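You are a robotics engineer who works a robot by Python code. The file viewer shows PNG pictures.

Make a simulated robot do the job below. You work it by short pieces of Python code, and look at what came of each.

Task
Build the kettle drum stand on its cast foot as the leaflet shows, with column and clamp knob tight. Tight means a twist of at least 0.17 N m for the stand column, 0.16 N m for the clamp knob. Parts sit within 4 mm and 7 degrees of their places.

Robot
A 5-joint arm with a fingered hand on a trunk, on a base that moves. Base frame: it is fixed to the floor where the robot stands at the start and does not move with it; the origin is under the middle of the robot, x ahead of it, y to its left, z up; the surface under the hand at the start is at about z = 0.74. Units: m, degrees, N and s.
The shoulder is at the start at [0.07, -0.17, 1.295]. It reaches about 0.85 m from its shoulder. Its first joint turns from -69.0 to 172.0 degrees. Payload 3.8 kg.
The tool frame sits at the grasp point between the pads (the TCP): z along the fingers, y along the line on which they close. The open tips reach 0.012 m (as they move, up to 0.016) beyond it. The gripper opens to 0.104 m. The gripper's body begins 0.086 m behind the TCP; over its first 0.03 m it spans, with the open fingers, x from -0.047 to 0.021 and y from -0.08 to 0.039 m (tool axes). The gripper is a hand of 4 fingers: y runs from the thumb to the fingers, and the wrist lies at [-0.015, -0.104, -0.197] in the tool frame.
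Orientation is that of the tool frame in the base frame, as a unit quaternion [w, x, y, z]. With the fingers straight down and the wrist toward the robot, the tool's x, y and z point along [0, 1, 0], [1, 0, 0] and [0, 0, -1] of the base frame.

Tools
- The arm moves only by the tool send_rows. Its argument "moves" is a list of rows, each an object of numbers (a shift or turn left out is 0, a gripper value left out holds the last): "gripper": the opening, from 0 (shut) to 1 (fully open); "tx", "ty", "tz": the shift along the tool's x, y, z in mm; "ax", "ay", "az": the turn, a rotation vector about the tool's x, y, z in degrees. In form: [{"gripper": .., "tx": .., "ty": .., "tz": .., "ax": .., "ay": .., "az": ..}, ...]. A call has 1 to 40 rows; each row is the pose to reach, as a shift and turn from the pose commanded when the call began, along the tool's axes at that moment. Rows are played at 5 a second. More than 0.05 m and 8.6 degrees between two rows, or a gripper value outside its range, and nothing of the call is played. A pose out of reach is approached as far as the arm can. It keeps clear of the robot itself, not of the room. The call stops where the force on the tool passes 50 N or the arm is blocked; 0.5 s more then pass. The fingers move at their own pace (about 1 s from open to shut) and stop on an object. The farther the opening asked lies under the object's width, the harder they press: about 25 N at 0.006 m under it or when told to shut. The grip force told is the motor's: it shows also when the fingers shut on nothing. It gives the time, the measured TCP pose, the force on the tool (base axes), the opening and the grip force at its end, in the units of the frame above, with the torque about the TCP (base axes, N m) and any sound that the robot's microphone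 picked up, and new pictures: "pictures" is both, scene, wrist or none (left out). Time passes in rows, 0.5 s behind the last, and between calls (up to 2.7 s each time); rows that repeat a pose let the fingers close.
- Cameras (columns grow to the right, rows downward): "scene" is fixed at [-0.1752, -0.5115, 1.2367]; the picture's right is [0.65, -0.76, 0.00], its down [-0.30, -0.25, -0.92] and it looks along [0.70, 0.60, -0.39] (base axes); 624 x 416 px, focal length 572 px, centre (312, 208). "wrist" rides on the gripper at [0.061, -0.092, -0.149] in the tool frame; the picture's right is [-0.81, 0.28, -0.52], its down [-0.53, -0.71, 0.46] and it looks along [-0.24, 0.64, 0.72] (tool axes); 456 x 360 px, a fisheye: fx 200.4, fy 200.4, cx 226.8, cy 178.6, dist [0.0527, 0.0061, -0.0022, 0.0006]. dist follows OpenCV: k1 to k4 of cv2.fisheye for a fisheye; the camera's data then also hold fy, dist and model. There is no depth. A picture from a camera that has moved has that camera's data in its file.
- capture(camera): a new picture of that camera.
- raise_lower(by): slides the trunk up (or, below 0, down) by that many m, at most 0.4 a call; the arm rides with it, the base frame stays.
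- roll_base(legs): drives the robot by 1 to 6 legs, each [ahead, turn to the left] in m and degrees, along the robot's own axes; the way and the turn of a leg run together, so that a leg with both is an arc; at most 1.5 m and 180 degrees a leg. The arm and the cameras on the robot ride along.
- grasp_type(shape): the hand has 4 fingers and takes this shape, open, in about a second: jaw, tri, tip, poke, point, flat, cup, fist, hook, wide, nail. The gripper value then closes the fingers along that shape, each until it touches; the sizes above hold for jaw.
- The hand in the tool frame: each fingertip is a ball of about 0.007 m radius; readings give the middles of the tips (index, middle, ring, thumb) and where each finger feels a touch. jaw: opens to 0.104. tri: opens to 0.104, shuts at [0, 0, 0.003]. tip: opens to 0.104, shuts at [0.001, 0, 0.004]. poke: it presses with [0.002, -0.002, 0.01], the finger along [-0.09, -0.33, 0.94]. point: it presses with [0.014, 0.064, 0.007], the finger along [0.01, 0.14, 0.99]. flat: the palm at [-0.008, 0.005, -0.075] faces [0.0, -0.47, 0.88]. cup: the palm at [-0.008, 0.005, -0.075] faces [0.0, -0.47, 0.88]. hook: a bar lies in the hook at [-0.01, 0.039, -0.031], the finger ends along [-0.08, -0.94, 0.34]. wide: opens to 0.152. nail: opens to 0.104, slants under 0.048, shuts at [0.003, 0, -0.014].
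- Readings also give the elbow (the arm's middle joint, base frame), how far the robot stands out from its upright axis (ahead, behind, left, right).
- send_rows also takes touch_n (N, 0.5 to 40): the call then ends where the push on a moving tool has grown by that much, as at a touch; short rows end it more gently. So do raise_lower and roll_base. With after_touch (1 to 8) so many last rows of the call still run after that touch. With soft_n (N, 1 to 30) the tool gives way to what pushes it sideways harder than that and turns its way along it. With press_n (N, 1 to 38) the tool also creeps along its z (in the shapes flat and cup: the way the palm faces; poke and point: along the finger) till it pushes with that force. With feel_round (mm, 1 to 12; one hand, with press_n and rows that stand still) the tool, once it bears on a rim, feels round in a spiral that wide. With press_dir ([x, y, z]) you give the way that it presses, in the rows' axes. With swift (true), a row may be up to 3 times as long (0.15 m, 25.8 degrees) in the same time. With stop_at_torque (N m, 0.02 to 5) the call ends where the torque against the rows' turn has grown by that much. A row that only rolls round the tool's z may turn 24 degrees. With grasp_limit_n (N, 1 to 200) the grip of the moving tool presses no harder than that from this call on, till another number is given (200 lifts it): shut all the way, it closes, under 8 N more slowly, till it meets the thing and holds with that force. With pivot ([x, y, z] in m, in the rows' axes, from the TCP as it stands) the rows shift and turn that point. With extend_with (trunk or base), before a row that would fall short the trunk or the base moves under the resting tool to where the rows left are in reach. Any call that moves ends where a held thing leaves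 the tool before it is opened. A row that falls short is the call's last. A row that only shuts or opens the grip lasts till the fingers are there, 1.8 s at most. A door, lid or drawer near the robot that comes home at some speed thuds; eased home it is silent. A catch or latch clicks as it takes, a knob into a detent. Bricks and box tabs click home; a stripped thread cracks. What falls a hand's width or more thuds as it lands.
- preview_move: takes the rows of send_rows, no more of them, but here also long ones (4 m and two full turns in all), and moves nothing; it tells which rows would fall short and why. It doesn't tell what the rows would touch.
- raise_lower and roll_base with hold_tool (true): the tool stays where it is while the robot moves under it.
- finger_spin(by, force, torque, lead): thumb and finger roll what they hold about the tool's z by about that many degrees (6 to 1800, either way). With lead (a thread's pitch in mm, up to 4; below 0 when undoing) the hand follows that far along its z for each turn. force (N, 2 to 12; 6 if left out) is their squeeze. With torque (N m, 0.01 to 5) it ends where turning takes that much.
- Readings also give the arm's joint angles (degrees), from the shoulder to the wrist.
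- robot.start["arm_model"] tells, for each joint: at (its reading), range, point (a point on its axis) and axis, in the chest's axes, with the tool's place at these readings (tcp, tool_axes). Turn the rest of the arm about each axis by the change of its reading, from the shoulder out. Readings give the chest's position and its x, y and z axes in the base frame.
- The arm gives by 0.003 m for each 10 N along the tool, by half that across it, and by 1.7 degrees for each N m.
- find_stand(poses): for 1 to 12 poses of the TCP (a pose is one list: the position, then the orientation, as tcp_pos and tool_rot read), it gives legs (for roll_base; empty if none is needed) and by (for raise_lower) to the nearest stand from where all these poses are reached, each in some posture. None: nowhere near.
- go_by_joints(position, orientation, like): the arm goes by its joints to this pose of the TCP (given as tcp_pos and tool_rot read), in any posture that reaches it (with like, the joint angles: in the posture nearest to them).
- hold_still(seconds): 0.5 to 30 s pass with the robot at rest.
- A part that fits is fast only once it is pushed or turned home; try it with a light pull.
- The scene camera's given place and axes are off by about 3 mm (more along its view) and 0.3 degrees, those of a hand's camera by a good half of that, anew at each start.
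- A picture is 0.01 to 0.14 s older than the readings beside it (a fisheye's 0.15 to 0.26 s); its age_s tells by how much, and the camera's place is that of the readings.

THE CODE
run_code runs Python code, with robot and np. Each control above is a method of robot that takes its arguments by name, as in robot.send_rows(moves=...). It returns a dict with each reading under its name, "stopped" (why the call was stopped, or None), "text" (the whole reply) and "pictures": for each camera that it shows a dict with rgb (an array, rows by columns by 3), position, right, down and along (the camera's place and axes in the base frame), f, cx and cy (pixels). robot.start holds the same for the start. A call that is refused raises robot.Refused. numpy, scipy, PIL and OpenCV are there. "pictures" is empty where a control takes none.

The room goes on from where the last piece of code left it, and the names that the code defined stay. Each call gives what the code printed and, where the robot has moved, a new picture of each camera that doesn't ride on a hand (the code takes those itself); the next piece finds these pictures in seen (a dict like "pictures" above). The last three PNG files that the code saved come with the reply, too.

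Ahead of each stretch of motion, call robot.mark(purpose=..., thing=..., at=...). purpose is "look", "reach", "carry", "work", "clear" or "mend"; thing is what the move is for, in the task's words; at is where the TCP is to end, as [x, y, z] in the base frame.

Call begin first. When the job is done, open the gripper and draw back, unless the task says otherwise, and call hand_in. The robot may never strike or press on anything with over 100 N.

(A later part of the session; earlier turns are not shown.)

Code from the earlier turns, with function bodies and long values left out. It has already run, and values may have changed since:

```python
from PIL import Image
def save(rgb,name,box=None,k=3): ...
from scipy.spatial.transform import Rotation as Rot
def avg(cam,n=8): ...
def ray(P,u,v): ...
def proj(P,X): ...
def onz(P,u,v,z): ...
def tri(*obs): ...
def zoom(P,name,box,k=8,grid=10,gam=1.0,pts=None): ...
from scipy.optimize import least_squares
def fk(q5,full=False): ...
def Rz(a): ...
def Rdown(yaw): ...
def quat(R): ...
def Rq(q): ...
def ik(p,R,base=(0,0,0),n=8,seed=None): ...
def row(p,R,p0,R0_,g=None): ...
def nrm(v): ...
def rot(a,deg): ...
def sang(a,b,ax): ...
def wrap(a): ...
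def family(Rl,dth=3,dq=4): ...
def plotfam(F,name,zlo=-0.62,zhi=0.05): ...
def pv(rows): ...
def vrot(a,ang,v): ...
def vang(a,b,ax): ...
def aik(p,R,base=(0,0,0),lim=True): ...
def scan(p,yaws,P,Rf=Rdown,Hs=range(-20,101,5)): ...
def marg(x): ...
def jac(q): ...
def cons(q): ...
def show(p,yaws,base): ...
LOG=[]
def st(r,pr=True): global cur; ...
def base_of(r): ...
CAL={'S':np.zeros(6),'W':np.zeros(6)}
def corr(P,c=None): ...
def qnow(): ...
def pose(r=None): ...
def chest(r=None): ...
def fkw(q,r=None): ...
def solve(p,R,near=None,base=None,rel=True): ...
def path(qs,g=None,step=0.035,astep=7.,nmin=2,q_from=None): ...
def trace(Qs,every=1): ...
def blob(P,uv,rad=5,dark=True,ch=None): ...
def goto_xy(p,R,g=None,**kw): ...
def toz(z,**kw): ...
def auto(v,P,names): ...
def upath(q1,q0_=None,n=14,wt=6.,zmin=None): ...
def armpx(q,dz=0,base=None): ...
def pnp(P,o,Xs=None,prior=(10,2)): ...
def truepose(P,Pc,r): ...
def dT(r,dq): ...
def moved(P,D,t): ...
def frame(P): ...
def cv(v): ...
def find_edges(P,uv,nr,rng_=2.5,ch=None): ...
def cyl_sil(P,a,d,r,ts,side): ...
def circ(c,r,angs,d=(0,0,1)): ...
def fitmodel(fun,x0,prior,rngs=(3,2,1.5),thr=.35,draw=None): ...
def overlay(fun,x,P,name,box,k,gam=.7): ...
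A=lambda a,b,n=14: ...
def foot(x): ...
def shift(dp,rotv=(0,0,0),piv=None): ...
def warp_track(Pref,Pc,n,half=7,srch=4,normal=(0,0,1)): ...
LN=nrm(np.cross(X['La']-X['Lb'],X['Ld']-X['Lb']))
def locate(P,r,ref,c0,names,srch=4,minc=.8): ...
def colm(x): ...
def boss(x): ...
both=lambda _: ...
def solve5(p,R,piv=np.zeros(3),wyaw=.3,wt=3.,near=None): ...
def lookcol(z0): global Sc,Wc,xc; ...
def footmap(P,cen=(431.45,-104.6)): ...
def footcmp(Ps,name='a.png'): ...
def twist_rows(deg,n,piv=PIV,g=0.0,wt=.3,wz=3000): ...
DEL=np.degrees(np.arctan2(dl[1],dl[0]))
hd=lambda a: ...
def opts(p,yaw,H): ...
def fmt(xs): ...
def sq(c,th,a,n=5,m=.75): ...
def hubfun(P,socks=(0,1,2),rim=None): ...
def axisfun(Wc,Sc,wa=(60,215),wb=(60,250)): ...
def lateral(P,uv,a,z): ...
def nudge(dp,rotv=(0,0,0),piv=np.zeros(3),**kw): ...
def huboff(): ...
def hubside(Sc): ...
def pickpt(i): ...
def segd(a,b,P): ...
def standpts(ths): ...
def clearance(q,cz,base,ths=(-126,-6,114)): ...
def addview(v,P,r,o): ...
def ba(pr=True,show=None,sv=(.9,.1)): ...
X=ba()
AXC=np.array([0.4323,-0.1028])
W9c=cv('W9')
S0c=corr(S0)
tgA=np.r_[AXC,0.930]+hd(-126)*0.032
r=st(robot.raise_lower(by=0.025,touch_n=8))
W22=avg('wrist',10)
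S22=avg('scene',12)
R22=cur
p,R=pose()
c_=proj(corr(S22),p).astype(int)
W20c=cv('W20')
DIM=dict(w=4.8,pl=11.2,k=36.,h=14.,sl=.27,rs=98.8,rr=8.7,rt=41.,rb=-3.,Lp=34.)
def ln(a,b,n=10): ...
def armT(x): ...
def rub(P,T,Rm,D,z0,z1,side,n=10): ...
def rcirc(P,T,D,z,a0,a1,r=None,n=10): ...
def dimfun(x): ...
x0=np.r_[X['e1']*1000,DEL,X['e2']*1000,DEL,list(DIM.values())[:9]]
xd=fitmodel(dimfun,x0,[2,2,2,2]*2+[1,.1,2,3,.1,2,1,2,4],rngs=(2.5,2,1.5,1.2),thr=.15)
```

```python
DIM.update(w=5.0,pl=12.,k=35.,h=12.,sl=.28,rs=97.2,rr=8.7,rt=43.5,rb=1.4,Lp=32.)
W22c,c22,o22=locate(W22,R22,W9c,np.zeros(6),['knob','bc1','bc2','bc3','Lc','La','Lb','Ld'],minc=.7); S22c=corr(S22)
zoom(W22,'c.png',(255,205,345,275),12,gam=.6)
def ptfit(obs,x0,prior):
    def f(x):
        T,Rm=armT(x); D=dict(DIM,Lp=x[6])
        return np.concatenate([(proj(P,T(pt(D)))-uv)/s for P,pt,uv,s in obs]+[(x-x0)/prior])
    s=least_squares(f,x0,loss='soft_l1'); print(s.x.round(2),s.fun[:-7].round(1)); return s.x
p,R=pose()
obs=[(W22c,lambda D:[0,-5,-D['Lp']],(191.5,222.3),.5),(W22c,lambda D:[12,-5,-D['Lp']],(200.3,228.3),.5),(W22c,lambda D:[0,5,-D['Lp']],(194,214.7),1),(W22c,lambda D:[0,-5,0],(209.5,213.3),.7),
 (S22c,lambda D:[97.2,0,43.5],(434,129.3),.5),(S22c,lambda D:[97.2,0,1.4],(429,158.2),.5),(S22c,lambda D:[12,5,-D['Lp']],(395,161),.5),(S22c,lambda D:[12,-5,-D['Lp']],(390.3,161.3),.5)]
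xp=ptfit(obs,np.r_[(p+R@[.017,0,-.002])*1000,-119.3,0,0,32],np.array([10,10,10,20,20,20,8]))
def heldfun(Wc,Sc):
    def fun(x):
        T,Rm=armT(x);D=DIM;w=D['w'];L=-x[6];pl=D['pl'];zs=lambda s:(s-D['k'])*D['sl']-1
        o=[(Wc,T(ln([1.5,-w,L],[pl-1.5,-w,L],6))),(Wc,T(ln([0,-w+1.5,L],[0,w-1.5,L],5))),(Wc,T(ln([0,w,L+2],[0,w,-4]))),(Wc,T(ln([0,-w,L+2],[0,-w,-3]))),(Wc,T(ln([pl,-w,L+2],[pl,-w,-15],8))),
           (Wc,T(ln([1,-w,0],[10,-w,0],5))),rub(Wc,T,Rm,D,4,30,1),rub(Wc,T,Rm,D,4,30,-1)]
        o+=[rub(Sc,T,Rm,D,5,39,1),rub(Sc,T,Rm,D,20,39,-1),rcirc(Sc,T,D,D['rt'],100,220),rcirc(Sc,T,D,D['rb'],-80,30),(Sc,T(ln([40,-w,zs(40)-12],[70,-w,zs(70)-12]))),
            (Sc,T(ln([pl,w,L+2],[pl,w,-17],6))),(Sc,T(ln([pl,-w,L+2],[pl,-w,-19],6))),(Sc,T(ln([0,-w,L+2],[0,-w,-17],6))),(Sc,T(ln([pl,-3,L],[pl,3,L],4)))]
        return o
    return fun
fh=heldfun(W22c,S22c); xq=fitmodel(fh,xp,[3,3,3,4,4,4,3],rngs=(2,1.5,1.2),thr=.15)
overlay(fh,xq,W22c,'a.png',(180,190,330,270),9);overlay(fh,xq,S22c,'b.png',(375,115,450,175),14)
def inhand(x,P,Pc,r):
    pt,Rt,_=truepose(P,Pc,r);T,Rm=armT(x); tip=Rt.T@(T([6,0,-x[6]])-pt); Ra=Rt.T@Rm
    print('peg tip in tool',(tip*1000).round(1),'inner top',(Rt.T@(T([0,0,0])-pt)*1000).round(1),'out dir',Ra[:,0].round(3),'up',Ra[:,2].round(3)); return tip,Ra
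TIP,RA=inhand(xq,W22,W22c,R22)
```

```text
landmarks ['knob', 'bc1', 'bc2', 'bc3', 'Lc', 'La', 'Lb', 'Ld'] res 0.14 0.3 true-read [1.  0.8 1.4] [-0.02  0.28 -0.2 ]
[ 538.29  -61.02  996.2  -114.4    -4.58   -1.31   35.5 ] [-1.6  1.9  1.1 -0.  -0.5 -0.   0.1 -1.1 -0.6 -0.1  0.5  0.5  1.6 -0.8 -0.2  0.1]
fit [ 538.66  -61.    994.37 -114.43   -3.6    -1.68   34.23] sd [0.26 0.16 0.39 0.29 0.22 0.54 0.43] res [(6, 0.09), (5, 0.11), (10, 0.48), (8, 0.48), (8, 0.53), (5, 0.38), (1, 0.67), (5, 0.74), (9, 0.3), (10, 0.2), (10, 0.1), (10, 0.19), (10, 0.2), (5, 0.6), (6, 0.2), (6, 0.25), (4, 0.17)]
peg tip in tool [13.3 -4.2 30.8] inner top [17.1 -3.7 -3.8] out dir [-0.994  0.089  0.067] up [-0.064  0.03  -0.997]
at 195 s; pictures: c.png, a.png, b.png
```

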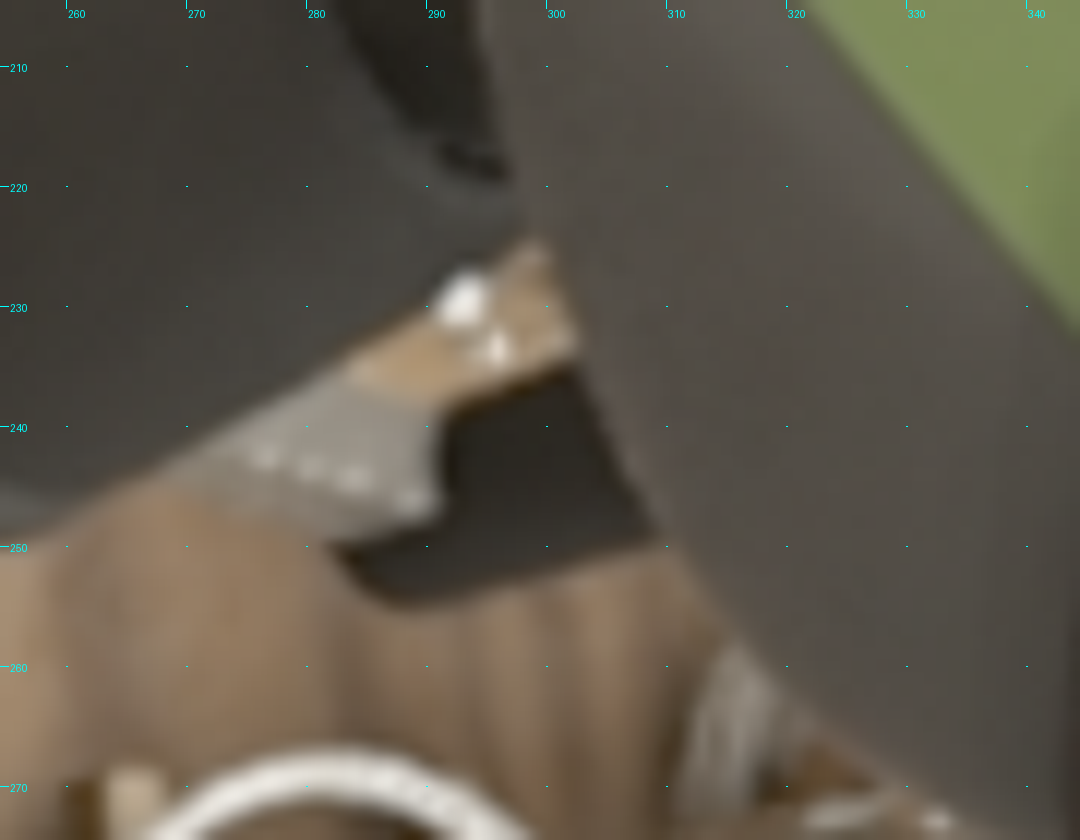

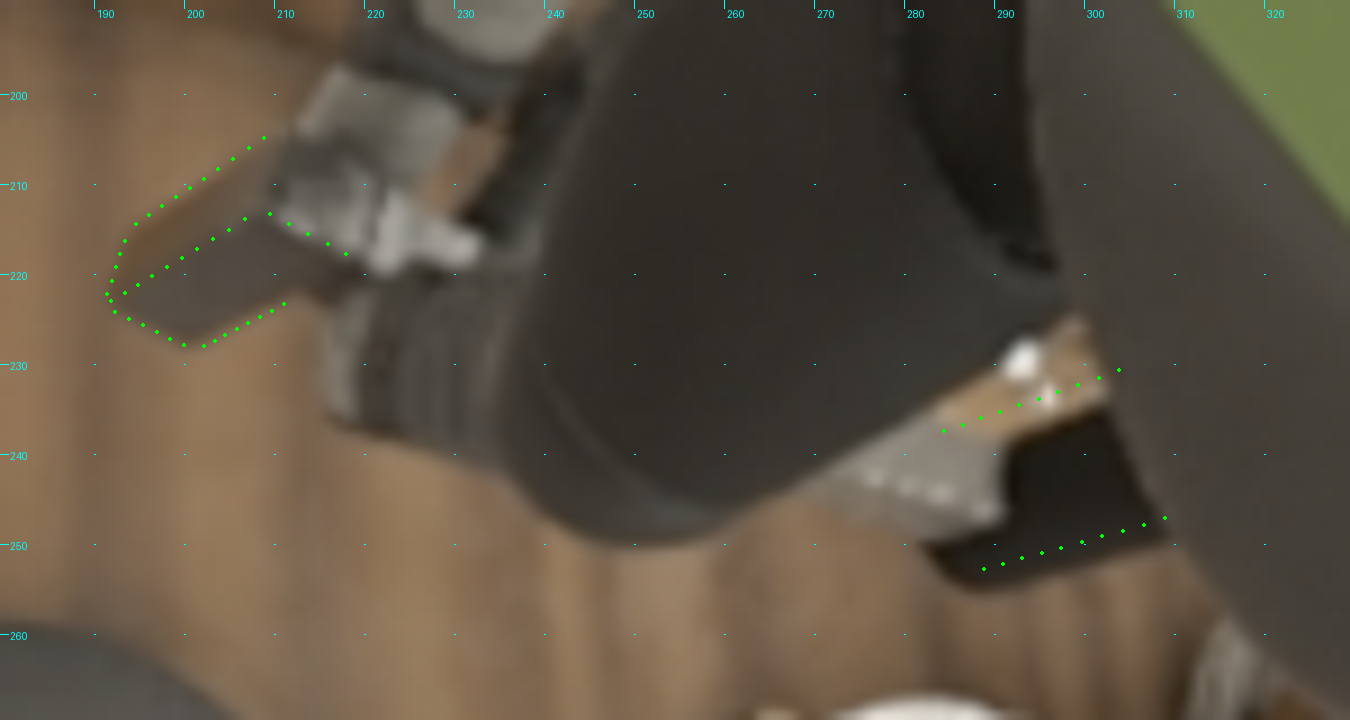

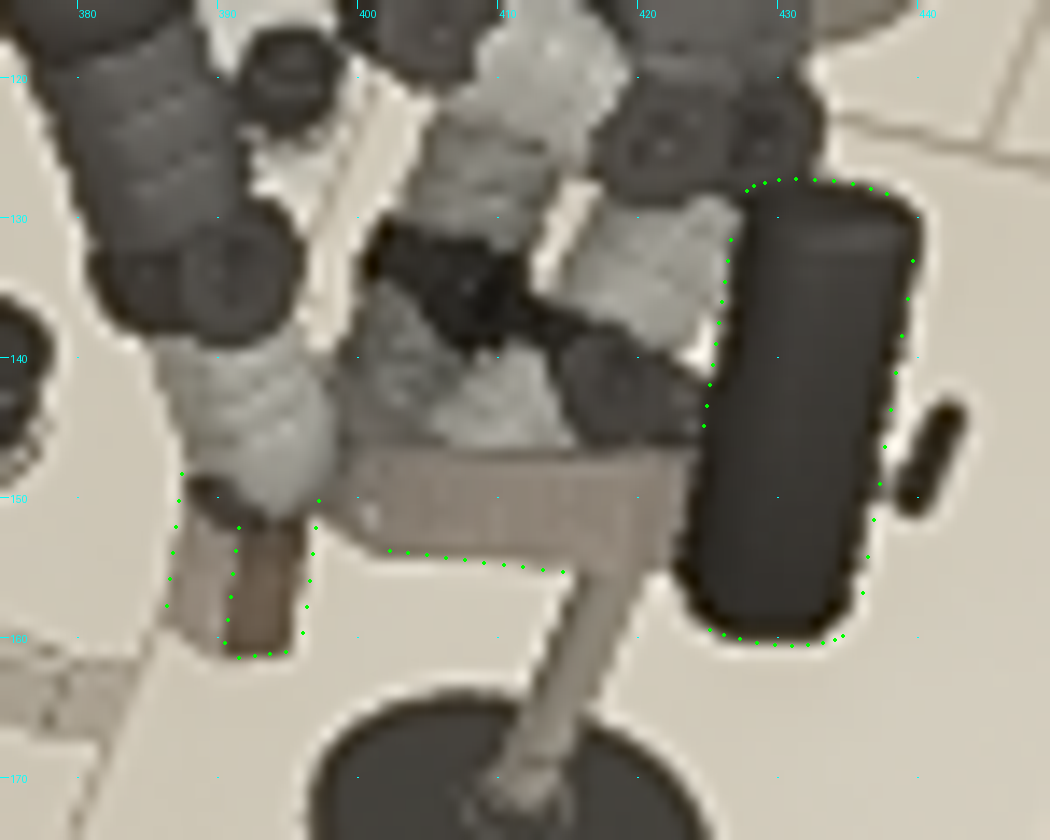

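```python
def locate(P,r,ref,names,c0=np.zeros(6),srch=3,minc=.75,prior=(1.,.12)):
    Pc=corr(P,CAL['W']+c0);o={}
    for n in names:
        t=warp_track(ref,Pc,n,half=5,srch=srch,normal=LN if n[0]=='L' else (0,0,1))
        if t and t[1]>minc:o[n]=tuple(t[0])
    if len(o)<2: print('too few landmarks',o); return Pc,np.zeros(6),o
    Pc,c,res=pnp(P,o,prior=prior); pt,Rt,dr=truepose(P,Pc,r)
    print('landmarks',list(o),'res',np.abs(res).mean().round(2),np.abs(res).max().round(1),'true-read',((pt-pose(r)[0])*1000).round(1),dr.round(2))
    return Pc,c,o
LM2=['knob','bc1','bc2','bc3','Lc','La','Lb','Ld']
W22c,c22,o22=locate(W22,R22,W9c,LM2)
def heldfun(Wc,Sc,scene=True):
    def fun(x):
        T,Rm=armT(x);D=DIM;w=x[7];L=-x[6];pl=x[8];zs=lambda s:(s-D['k'])*D['sl']-1
        o=[(Wc,T(ln([1.5,-w,L],[pl-1.5,-w,L],6))),(Wc,T(ln([0,-w+1.5,L],[0,w-1.5,L],5))),(Wc,T(ln([0,w,L+2],[0,w,-4]))),(Wc,T(ln([0,-w,L+2],[0,-w,-3]))),(Wc,T(ln([pl,-w,L+2],[pl,-w,-15],8))),
           (Wc,T(ln([1,-5,0],[10,-5,0],5))),rub(Wc,T,Rm,D,19,28,1,6),rub(Wc,T,Rm,D,5,27,-1),(Wc,T(ln([80,5,zs(80)],[87,5,zs(87)],4))),(Wc,T(ln([78,-5,zs(78)-12],[88,-5,zs(88)-12],5)))]
        if scene: o+=[rub(Sc,T,Rm,D,5,39,1),rub(Sc,T,Rm,D,20,39,-1),rcirc(Sc,T,D,D['rt'],100,220),rcirc(Sc,T,D,D['rb'],-80,30),(Sc,T(ln([40,-5,zs(40)-12],[70,-5,zs(70)-12]))),
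            (Sc,T(ln([pl,w,L+2],[pl,w,-17],6))),(Sc,T(ln([pl,-w,L+2],[pl,-w,-19],6))),(Sc,T(ln([0,-w,L+2],[0,-w,-17],6))),(Sc,T(ln([pl,-3,L],[pl,3,L],4)))]
        return o
    return fun
fh=heldfun(W22c,S22c); xq=fitmodel(fh,np.r_[xq[:3],-117,xq[4:7],4.7,11.3],[3,3,3,4,4,4,3,.6,1],rngs=(3,2,1.5,1.2),thr=.15)
overlay(fh,xq,W22c,'a.png',(180,190,330,270),9);overlay(fh,xq,S22c,'b.png',(375,115,450,175),14)
TIP,RA=inhand(xq,W22,W22c,R22)
def hubfun(Ps,socks):
    def fun(x):
        c=np.array(x[:3])/1000;o=[]
        for P,ks in zip(Ps,socks):
            for k in ks:
                th=x[3]+120*k;cc=c+hd(th)*x[4]/1000;e1=hd(th)/1000;e2=hd(th+90)/1000;a,b=x[5],x[6];t=np.linspace(-.7,.7,5)[:,None]
                o+=[(P,s,(1,0,0)) for s in(cc+e1*a+t*b*e2,cc+e2*b-t*a*e1,cc-e1*a-t*b*e2,cc-e2*b+t*a*e1)]
        return o
    return fun
fb=hubfun([W22c,S22c],[(0,1),(0,2)]); xs=fitmodel(fb,[432.3,-102.8,916.7,-6,19,5.8,4.9],[2,2,2,5,1,1,1],rngs=(2.5,1.5,1.2))
overlay(fb,xs,W22c,'c.png',(190,280,255,345),12)
```

```text
landmarks ['knob', 'bc1', 'bc2', 'bc3', 'Lc', 'La', 'Lb', 'Ld'] res 0.14 0.3 true-read [0.1 0.3 0.5] [ 0.04 -0.02 -0.06]
fit [ 538.12  -63.45  999.24 -116.68   -5.78   -3.55   39.25    4.73   11.31] sd [0.24 0.13 0.37 0.24 0.2  0.43 0.38 0.14 0.22] res [(6, 0.03), (5, 0.07), (10, 0.13), (8, 0.44), (7, 0.11), (3, 0.22), (6, 0.1), (8, 0.15), (1, 0.88), (4, 0.4), (10, 0.13), (10, 0.17), (10, 0.1), (10, 0.3), (7, 0.98), (5, 0.19), (5, 0.31), (6, 0.26), (4, 0.07)]
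peg tip in tool [13.4 -4.7 30.2] inner top [15.5 -2.4 -9.4] out dir [-0.994  0.047  0.102] up [-0.098  0.066 -0.993]
fit [ 431.15 -103.18  916.99   -5.59   19.05    5.79    4.76] sd [0.12 0.13 0.13 0.34 0.12 0.11 0.1 ] res [(5, 0.4), (5, 0.12), (5, 0.1), (5, 0.2), (5, 0.01), (5, 0.12), (5, 0.19), (5, 0.1), (5, 0.37), (5, 0.05), (4, 0.05), (5, 0.24), (5, 0.44), (5, 0.57), (4, 0.26), (5, 0.18)]
at 195 s; pictures: a.png, b.png, c.png
```

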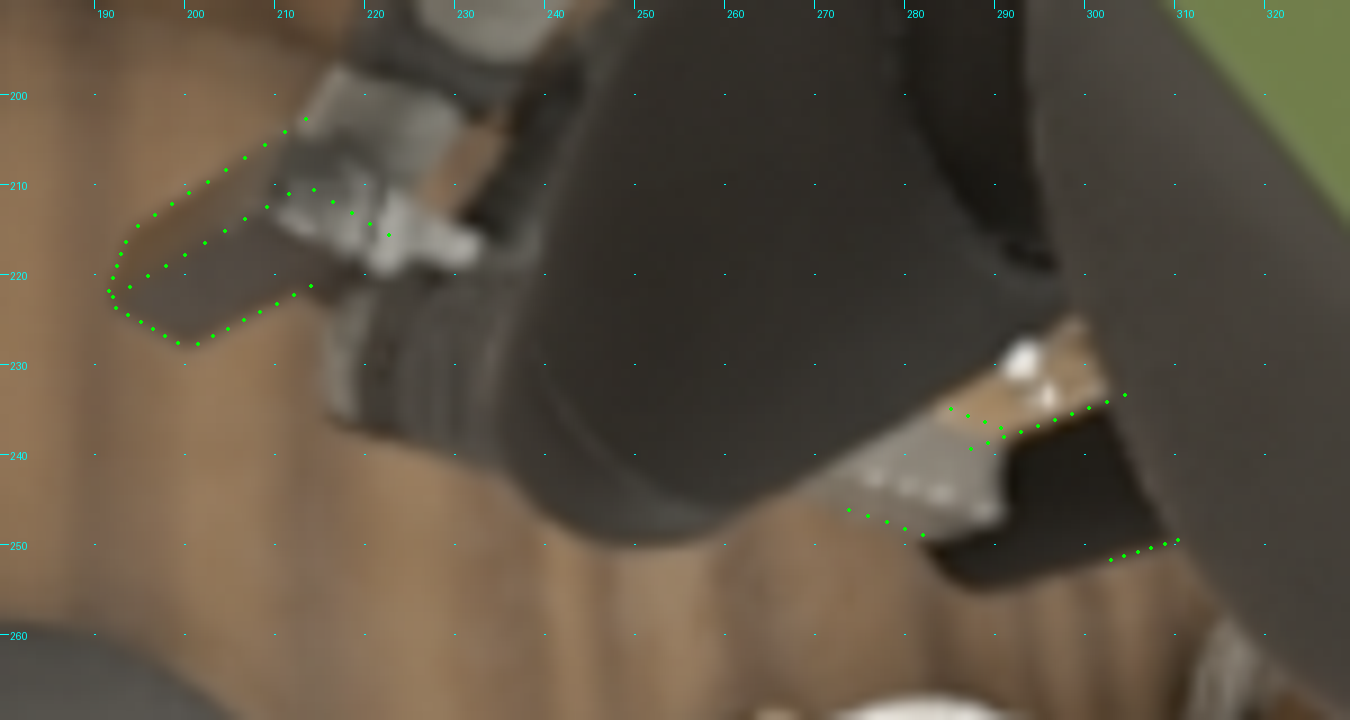

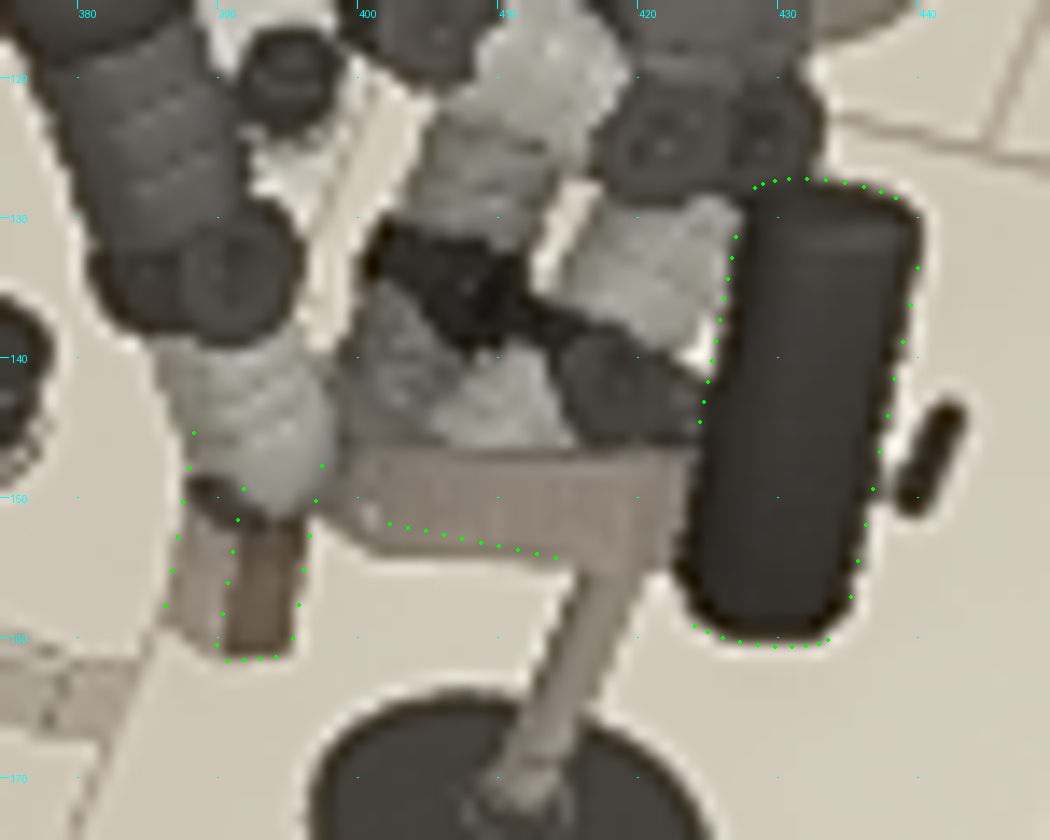

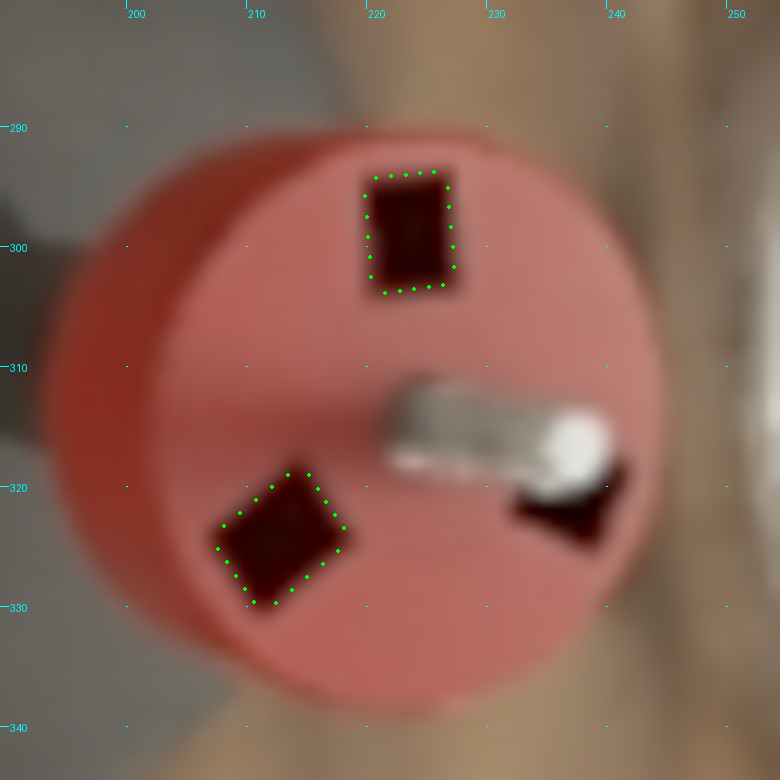

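```python
def fitmodel(fun,x0,prior,rngs=(3,2,1.5),thr=.35,extra=None,pr=True):
    x0=np.array(x0,float);x=x0.copy();prior=np.array(prior,float)
    for rg in rngs:
        E=[]
        for P,pts,*o in fun(x):
            uv=proj(P,pts);t=np.gradient(uv,axis=0);t/=np.linalg.norm(t,axis=1,keepdims=True);nr=np.stack([t[:,1],-t[:,0]],1)
            e,g=find_edges(P,uv,nr,rg,*o);E.append((e,nr,(g>thr)*1.))
        def f(y): return np.concatenate([((proj(c[0],c[1])-e)*nr).sum(1)*w/.35 for c,(e,nr,w) in zip(fun(y),E)]+[(y-x0)/prior]+([extra(y)] if extra else []))
        s=least_squares(f,x,loss='soft_l1',f_scale=1.5,x_scale=prior);x=s.x
    sd=np.sqrt(np.diag(np.linalg.inv(s.jac.T@s.jac)))
    if pr: print('fit',x.round(2),'sd',sd.round(2),'res',[(int(w.sum()),round(float(np.median((((proj(c[0],c[1])-e)*nr).sum(1))[w>0])),1)) if w.sum() else 0 for c,(e,nr,w) in zip(fun(x),E)])
    return x
def withoff(fun,Sc,n):
    def g(x): return [((c[0],c[1]+x[n:n+3]/1000,*c[2:]) if c[0] is Sc else c) for c in fun(x[:n])]
    return g
def ex(x):
    T,Rm=armT(x); return np.r_[(proj(W22c,T([0,-5,0]))-(209.3,213.3))/.2,(proj(S22c,T([44,-5,-10.5])+x[9:]/1000)-(403,153.9))[1]/.15]
fh=withoff(heldfun(W22c,S22c),S22c,9); xq=fitmodel(fh,[538.4,-62.5,995,-116.5,-4,-2,34,4.7,11.3,0,0,0],[3,3,3,4,4,4,2,.6,1,.7,.7,.7],rngs=(3,2,1.5,1.2),thr=.15,extra=ex)
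overlay(fh,xq,W22c,'a.png',(180,190,330,270),9);overlay(fh,xq,S22c,'b.png',(375,115,450,175),14)
TIP,RA=inhand(xq,W22,W22c,R22)
```

```text
fit [ 535.67  -59.09  999.01 -114.89   -3.93   -1.45   34.75    4.33   11.01   -0.15   -4.11   -2.87] sd [0.28 0.43 0.72 0.2  0.15 0.35 0.34 0.12 0.19 0.68 0.57 0.82] res [(6, -0.2), (5, 0.2), (10, -0.1), (9, -0.4), (8, -0.0), (5, 0.4), (6, -0.1), (8, 0.5), 0, (5, -0.3), (10, 0.0), (10, 0.3), (10, -0.0), (10, -0.3), (10, 0.1), (6, -0.0), (5, -0.2), (6, -0.5), (4, 0.4)]
peg tip in tool [14.5 -7.2 25.9] inner top [18.1 -6.7 -9.2] out dir [-0.995  0.078  0.069] up [-0.067  0.03  -0.997]
at 195 s; pictures: a.png, b.png
```

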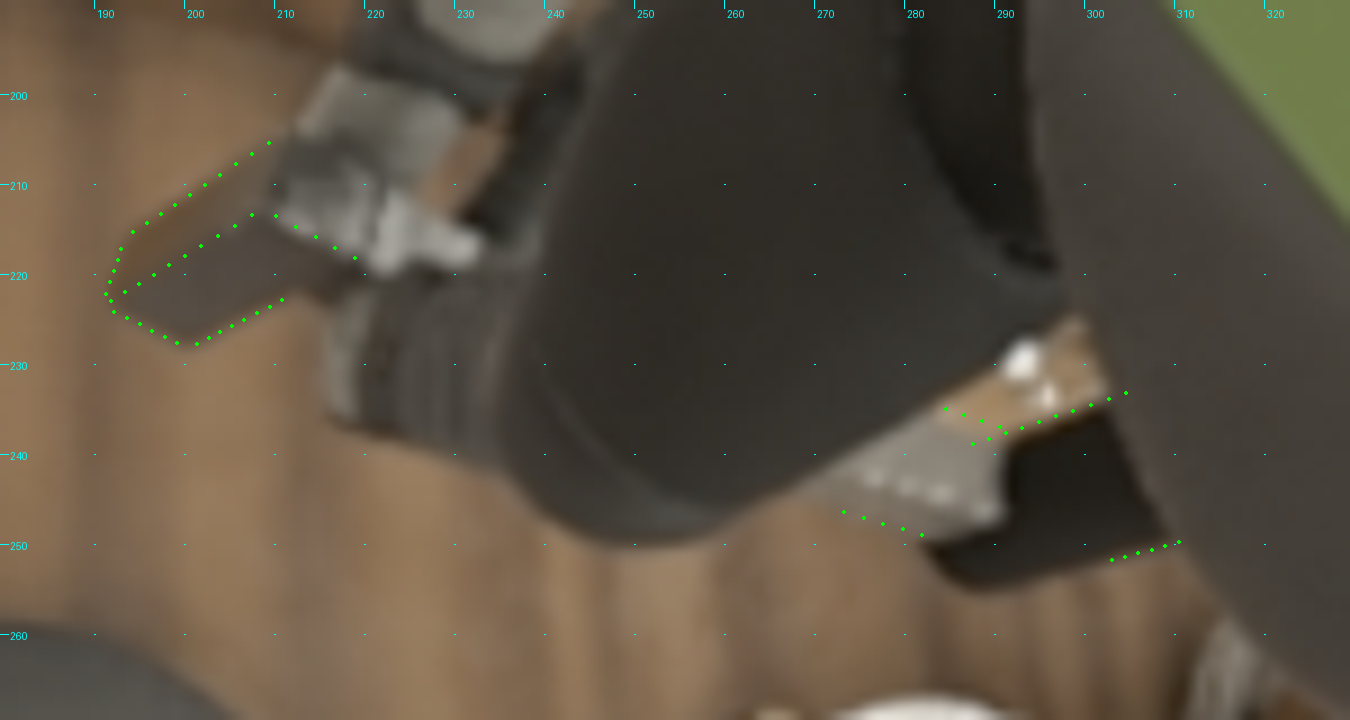

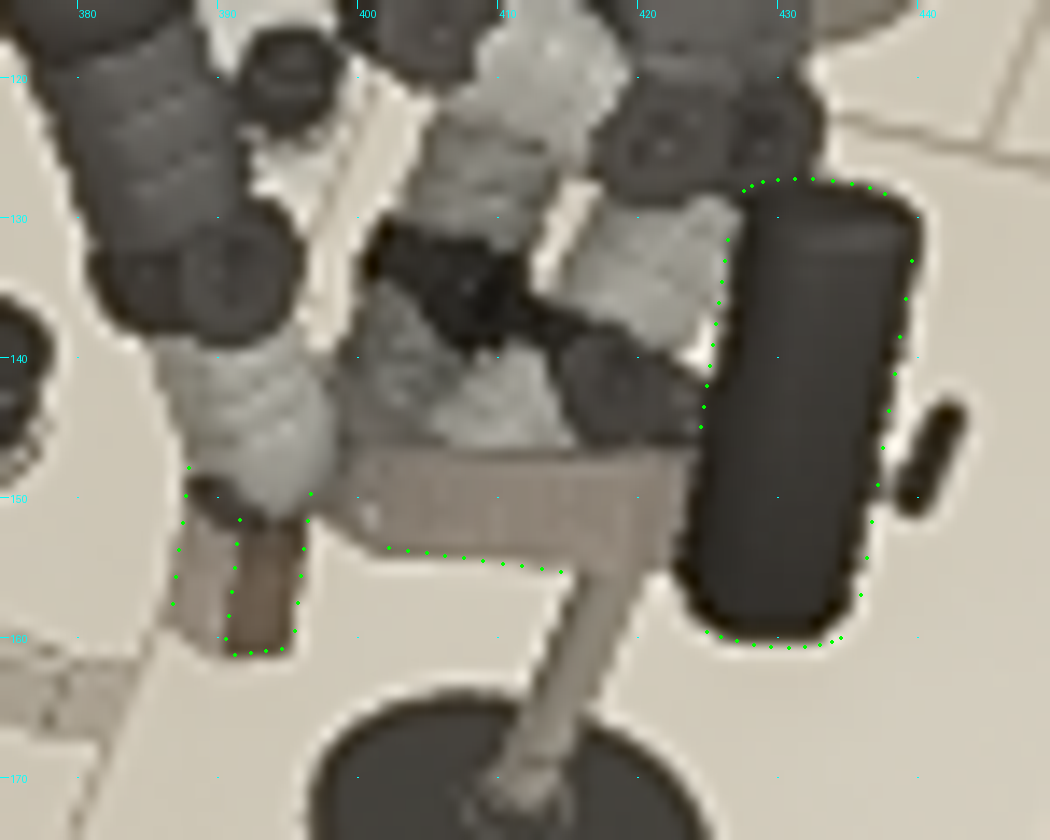

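```python
TIP=np.array([.0134,-.0044,.0305]); DIM.update(Lp=34.5)
HUBC=np.array([0.4317,-0.1030,0.9170]); TH0=-5.6
def target(th,h,TIP,RA):
    Rt=Rz(th)@RA.T; u,_,vt=np.linalg.svd(Rt); Rt=u@vt
    return HUBC+hd(th)*0.01905+[0,0,h]-Rt@TIP,Rt
pT,RT=target(TH0-120,0.007,TIP,RA); print(pT,RT[:,2])
q,dz=solve(pT,RT,near=np.array([-21,40,118,-95,95])); print(q,dz,cur['chest position'][2]+dz,cons(q).round(2))
rows,Qs=path(q,step=0.025); trace(Qs); print(pv(rows))
for qq in Qs:
    p_,R_=fkw(qq); t=p_+R_@TIP; print((t*1000).round(0),'to rod %.0f'%(np.linalg.norm(t[:2]-AXC)*1000))
```

```text
[ 0.41597542 -0.12938107  0.95544934] [-0.02071501 -0.0705344  -0.99729423]
[ -16.15382721   40.13300274  120.95643558 -107.77540286   93.30654951] -0.06839979033060044 1.3899002096693995 [-0.36 -0.79  0.49  6.92 -0.6   0.52]
    [ -0.  36.  97. -88.  77.] [ 0.526 -0.082  0.99 ] tilt 0.3 yaw -30
    [ -2.  36. 100. -90.  79.] [ 0.513 -0.088  0.993] tilt 0.8 yaw -31
    [ -5.  37. 104. -94.  82.] [ 0.493 -0.097  0.998] tilt 1.5 yaw -33
    [ -8.  38. 109. -97.  85.] [ 0.474 -0.105  1.003] tilt 2.2 yaw -35
    [ -11.   39.  113. -101.   88.] [ 0.454 -0.113  1.009] tilt 2.9 yaw -37
    [ -13.   39.  117. -104.   91.] [ 0.435 -0.122  1.016] tilt 3.5 yaw -39
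    [ -15.   40.  120. -107.   92.] [ 0.422 -0.127  1.02 ] tilt 4.0 yaw -40
    [ -16.   40.  121. -108.   93.] [ 0.416 -0.13   1.023] tilt 4.2 yaw -40
    [ -16.   40.  121. -108.   93.] [ 0.416 -0.13   1.023] tilt 4.2 yaw -40
every row is in reach
[529. -68. 959.] to rod 102
[516. -75. 962.] to rod 88
[497. -84. 967.] to rod 67
[477. -93. 972.] to rod 46
[ 458. -102.  978.] to rod 26
[ 439. -110.  984.] to rod 10
[ 427. -116.  989.] to rod 14
[ 420. -119.  991.] to rod 20
at 195 s; pictures: scene
```

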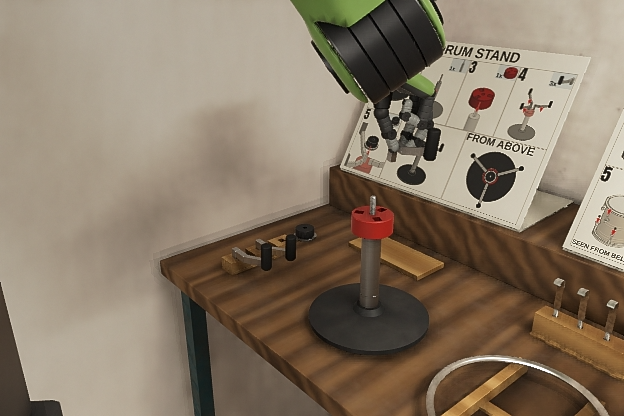

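```python
rr=[r for r in LOG if r['time']==131.5][0]; print(rr['elbow'],proj(S0c,np.array(rr['elbow'])))
E=armpx(q,dz)[1]; print(E,proj(S0c,E))
st(robot.send_rows(moves=rows+[rows[-1]]))
toz(pT[2]+0.002)
```

```text
[0.1714, -0.2713, 1.1339] [366.53133239 113.15070775]
[ 0.18680669 -0.30575377  1.13221689] [417.04668725 118.69192241]
t 197.7 stop None | tcp [0.4157, -0.1296, 1.0232] yaw -40.1 zaxis [-0.024 -0.071 -0.997] | F [-0.3, -0.9, -1.1] T [0.03, -0.01, -0.02] | w 0.0035 24.9 | q [-16.0, 40.0, 0.0, 120.7, 0.0, -107.7, 93.2] chest [-0.101, -0.0437, 1.4583]
    {'touch': [[0.0094, 0.0018, 0.0031], [-0.0099, 0.0039, 0.0039], None, [-0.0026, -0.006, 0.0036]], "joints allow a turn about the tool's z of": [0.0, 0.0]}
t 199.0 stop None | tcp [0.4147, -0.1288, 0.9573] yaw -40.3 zaxis [-0.023 -0.07  -0.997] | F [0.8, 0.1, -0.9] T [-0.01, -0.01, -0.01] | w 0.0024 25.0 | q [-16.1, 40.1, 0.0, 120.8, 0.0, -107.8, 93.3] chest [-0.101, -0.0424, 1.3937]
    {'touch': [[0.0109, 0.0037, 0.0037], [-0.0077, 0.0017, 0.0032], None, [0.0015, -0.0064, 0.0024]]}
at 199 s; pictures: scene
```

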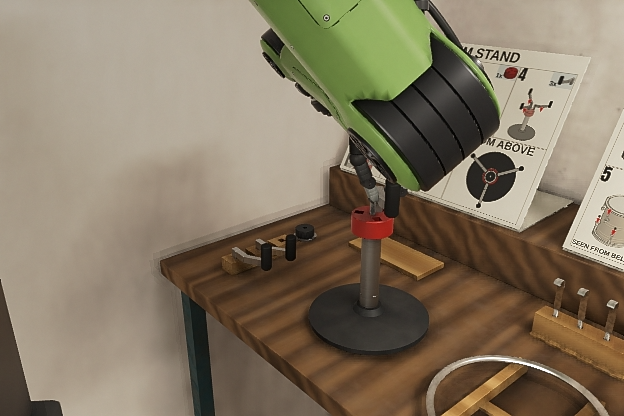

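```python
W23=avg('wrist',12); S23=avg('scene',12); R23=cur; print(cur['fingertips'])
W23c,c23,o23=locate(W23,R23,W9c,LM2); S23c=corr(S23)
def armx(P,Pc,r,TIP,RA):
    pt,Rt,_=truepose(P,Pc,r); Rm=Rt@RA; u,_,vt=np.linalg.svd(Rm);Rm=u@vt; e=Rot.from_matrix(Rm).as_euler('ZYX',degrees=True)
    return np.r_[(pt+Rt@TIP)*1000-Rm@[6,0,-DIM['Lp']],e[0],-e[1],e[2]]
x0=np.r_[armx(W23,W23c,R23,TIP,RA),34.5,4.5,11.2]; print(x0)
fh=heldfun(W23c,S23c); fb=hubfun([W23c,S23c],[(0,1,2),(0,1,2)])
both=lambda _:fh(x0)+fb(np.r_[HUBC*1000,TH0,xs[4:]])
overlay(both,None,W23c,'a.png',(150,190,250,270),13);overlay(both,None,S23c,'b.png',(340,165,430,250),13)
```

```text
[[0.0116, 0.0082, 0.003], [-0.0076, 0.0057, 0.0033], [-0.025, -0.0046, -0.0656], [0.003, -0.0112, 0.003]]
landmarks ['bc1', 'bc2', 'bc3', 'Lc', 'La', 'Lb', 'Ld'] res 0.09 0.2 true-read [-0.1 -0.   0.3] [ 0.04 -0.02 -0.05]
[ 422.75271111 -113.06894378  960.66231695 -125.81058082   -0.01052006   -0.10317138   34.5           4.5          11.2       ]
at 199 s; pictures: a.png, b.png
```

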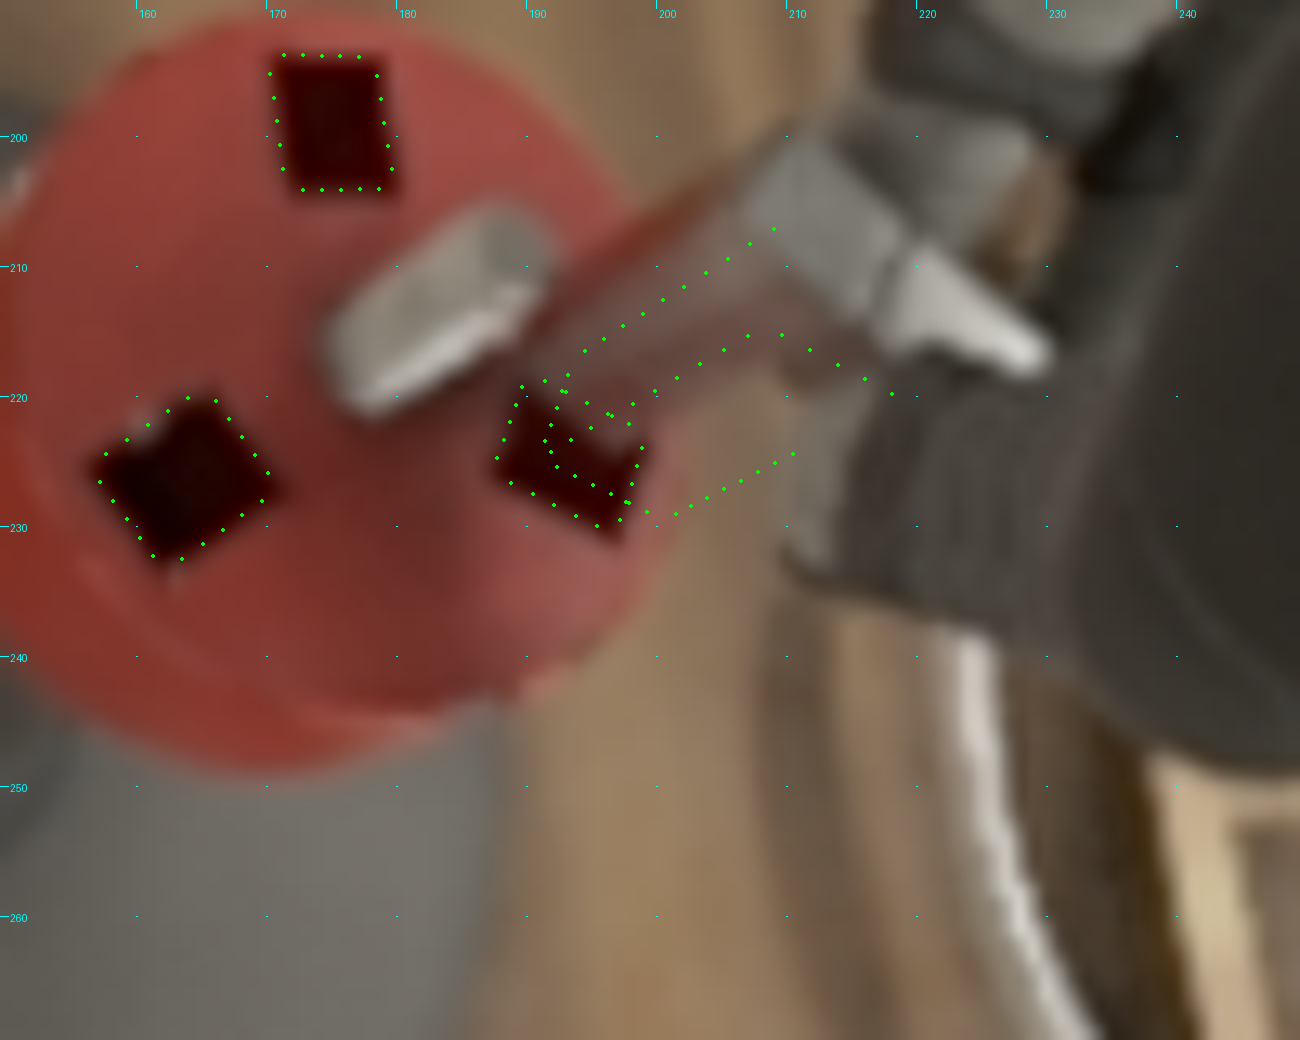

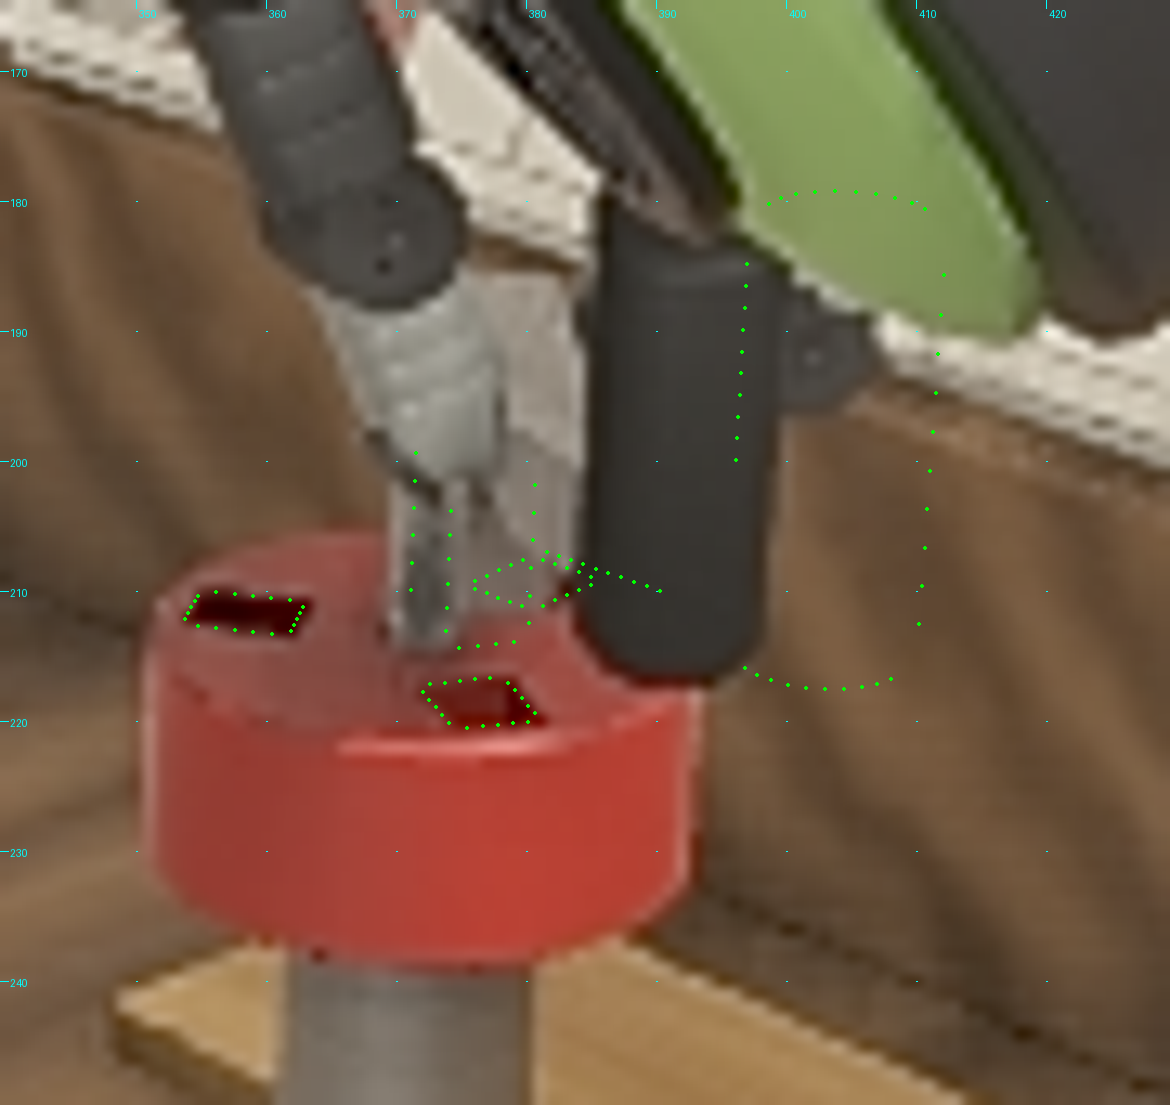

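```python
robot.mark(purpose='mend',thing='first stand arm',at=cur['tcp_pos'])
r=st(robot.send_rows(moves=[{'gripper':0.0}]*5,grasp_limit_n=10)); print(r['fingertips'])
Wa=avg('wrist',8)
```

```text
t 200.3 stop None | tcp [0.4147, -0.1292, 0.957] yaw -40.1 zaxis [-0.024 -0.073 -0.997] | F [0.1, 0.2, -0.6] T [0.01, -0.04, 0.04] | w 0.0053 10.2 | q [-16.1, 40.1, 0.0, 120.7, 0.0, -107.7, 93.2] chest [-0.1009, -0.0425, 1.3937]
    {'mean force': [-0.17, -0.23, -0.56], 'touch': [[0.0098, 0.0033, 0.0032], [-0.008, 0.002, 0.0046], None, [0.0006, -0.0065, 0.0027]], "joints allow a turn about the tool's z of": [0.0, 0.0]}
[[0.0091, 0.0078, 0.003], [-0.0084, 0.0066, 0.004], [-0.025, -0.0046, -0.0656], [0.001, -0.0123, 0.0033]]
at 200 s; pictures: scene
```

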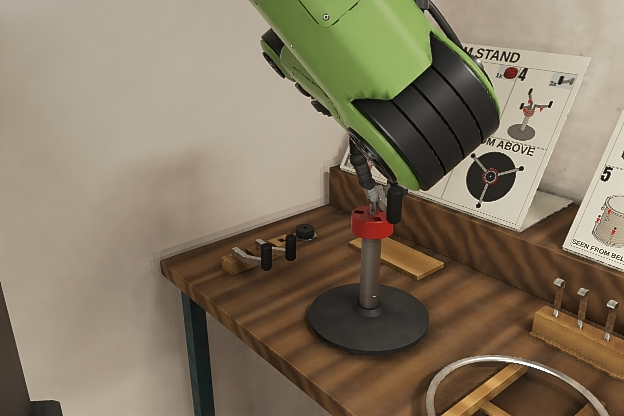

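```python
W24=avg('wrist',12); S24=avg('scene',12); R24=cur
Image.fromarray(np.vstack([np.clip(255*(P['rgb'][190:275,170:320]/255)**.7,0,255).astype(np.uint8) for P in(W23,Wa,W24)])).resize((900,1530),Image.BICUBIC).save('a.png')
zoom(S24,'b.png',(340,165,430,250),10,gam=.7)
```

```text
at 200 s; pictures: a.png, b.png
```

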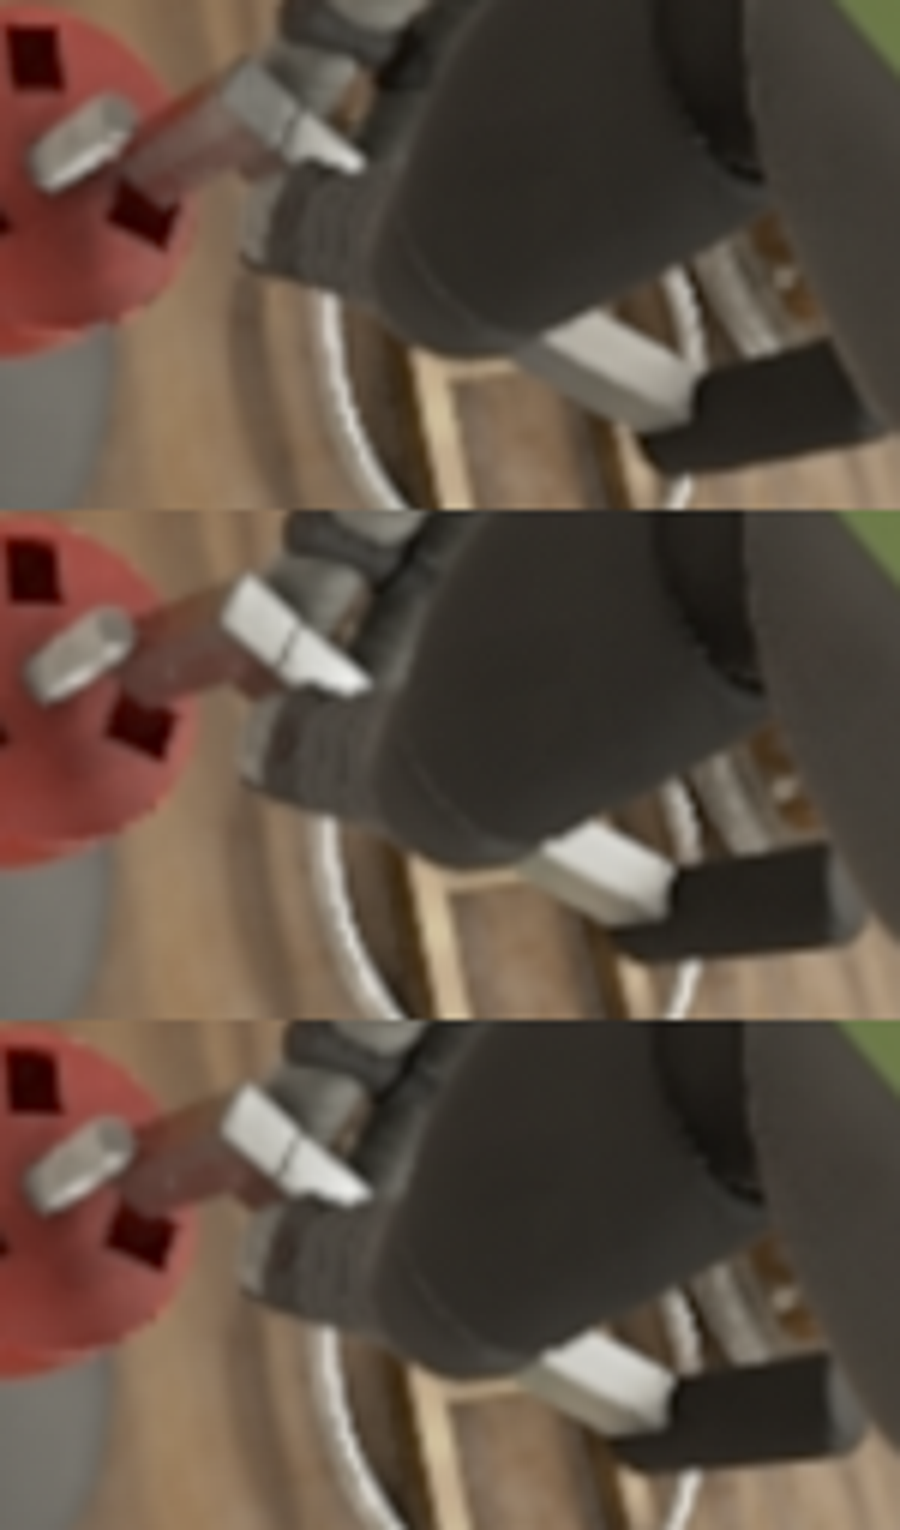

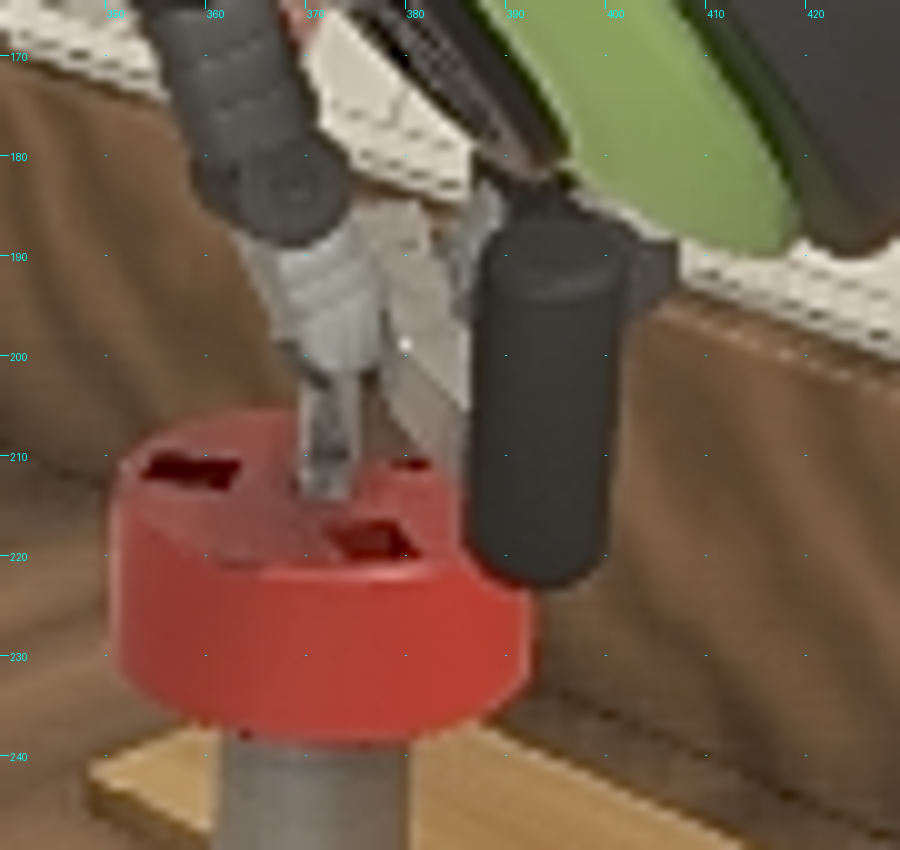

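```python
zoom(W24,'a.png',(180,190,245,240),18,gam=.6,grid=5);zoom(W24,'b.png',(245,225,325,280),15,gam=.6,grid=5);zoom(S24,'c.png',(360,175,410,230),20,gam=.6,grid=5)
```

```text
at 200 s; pictures: a.png, b.png, c.png
```

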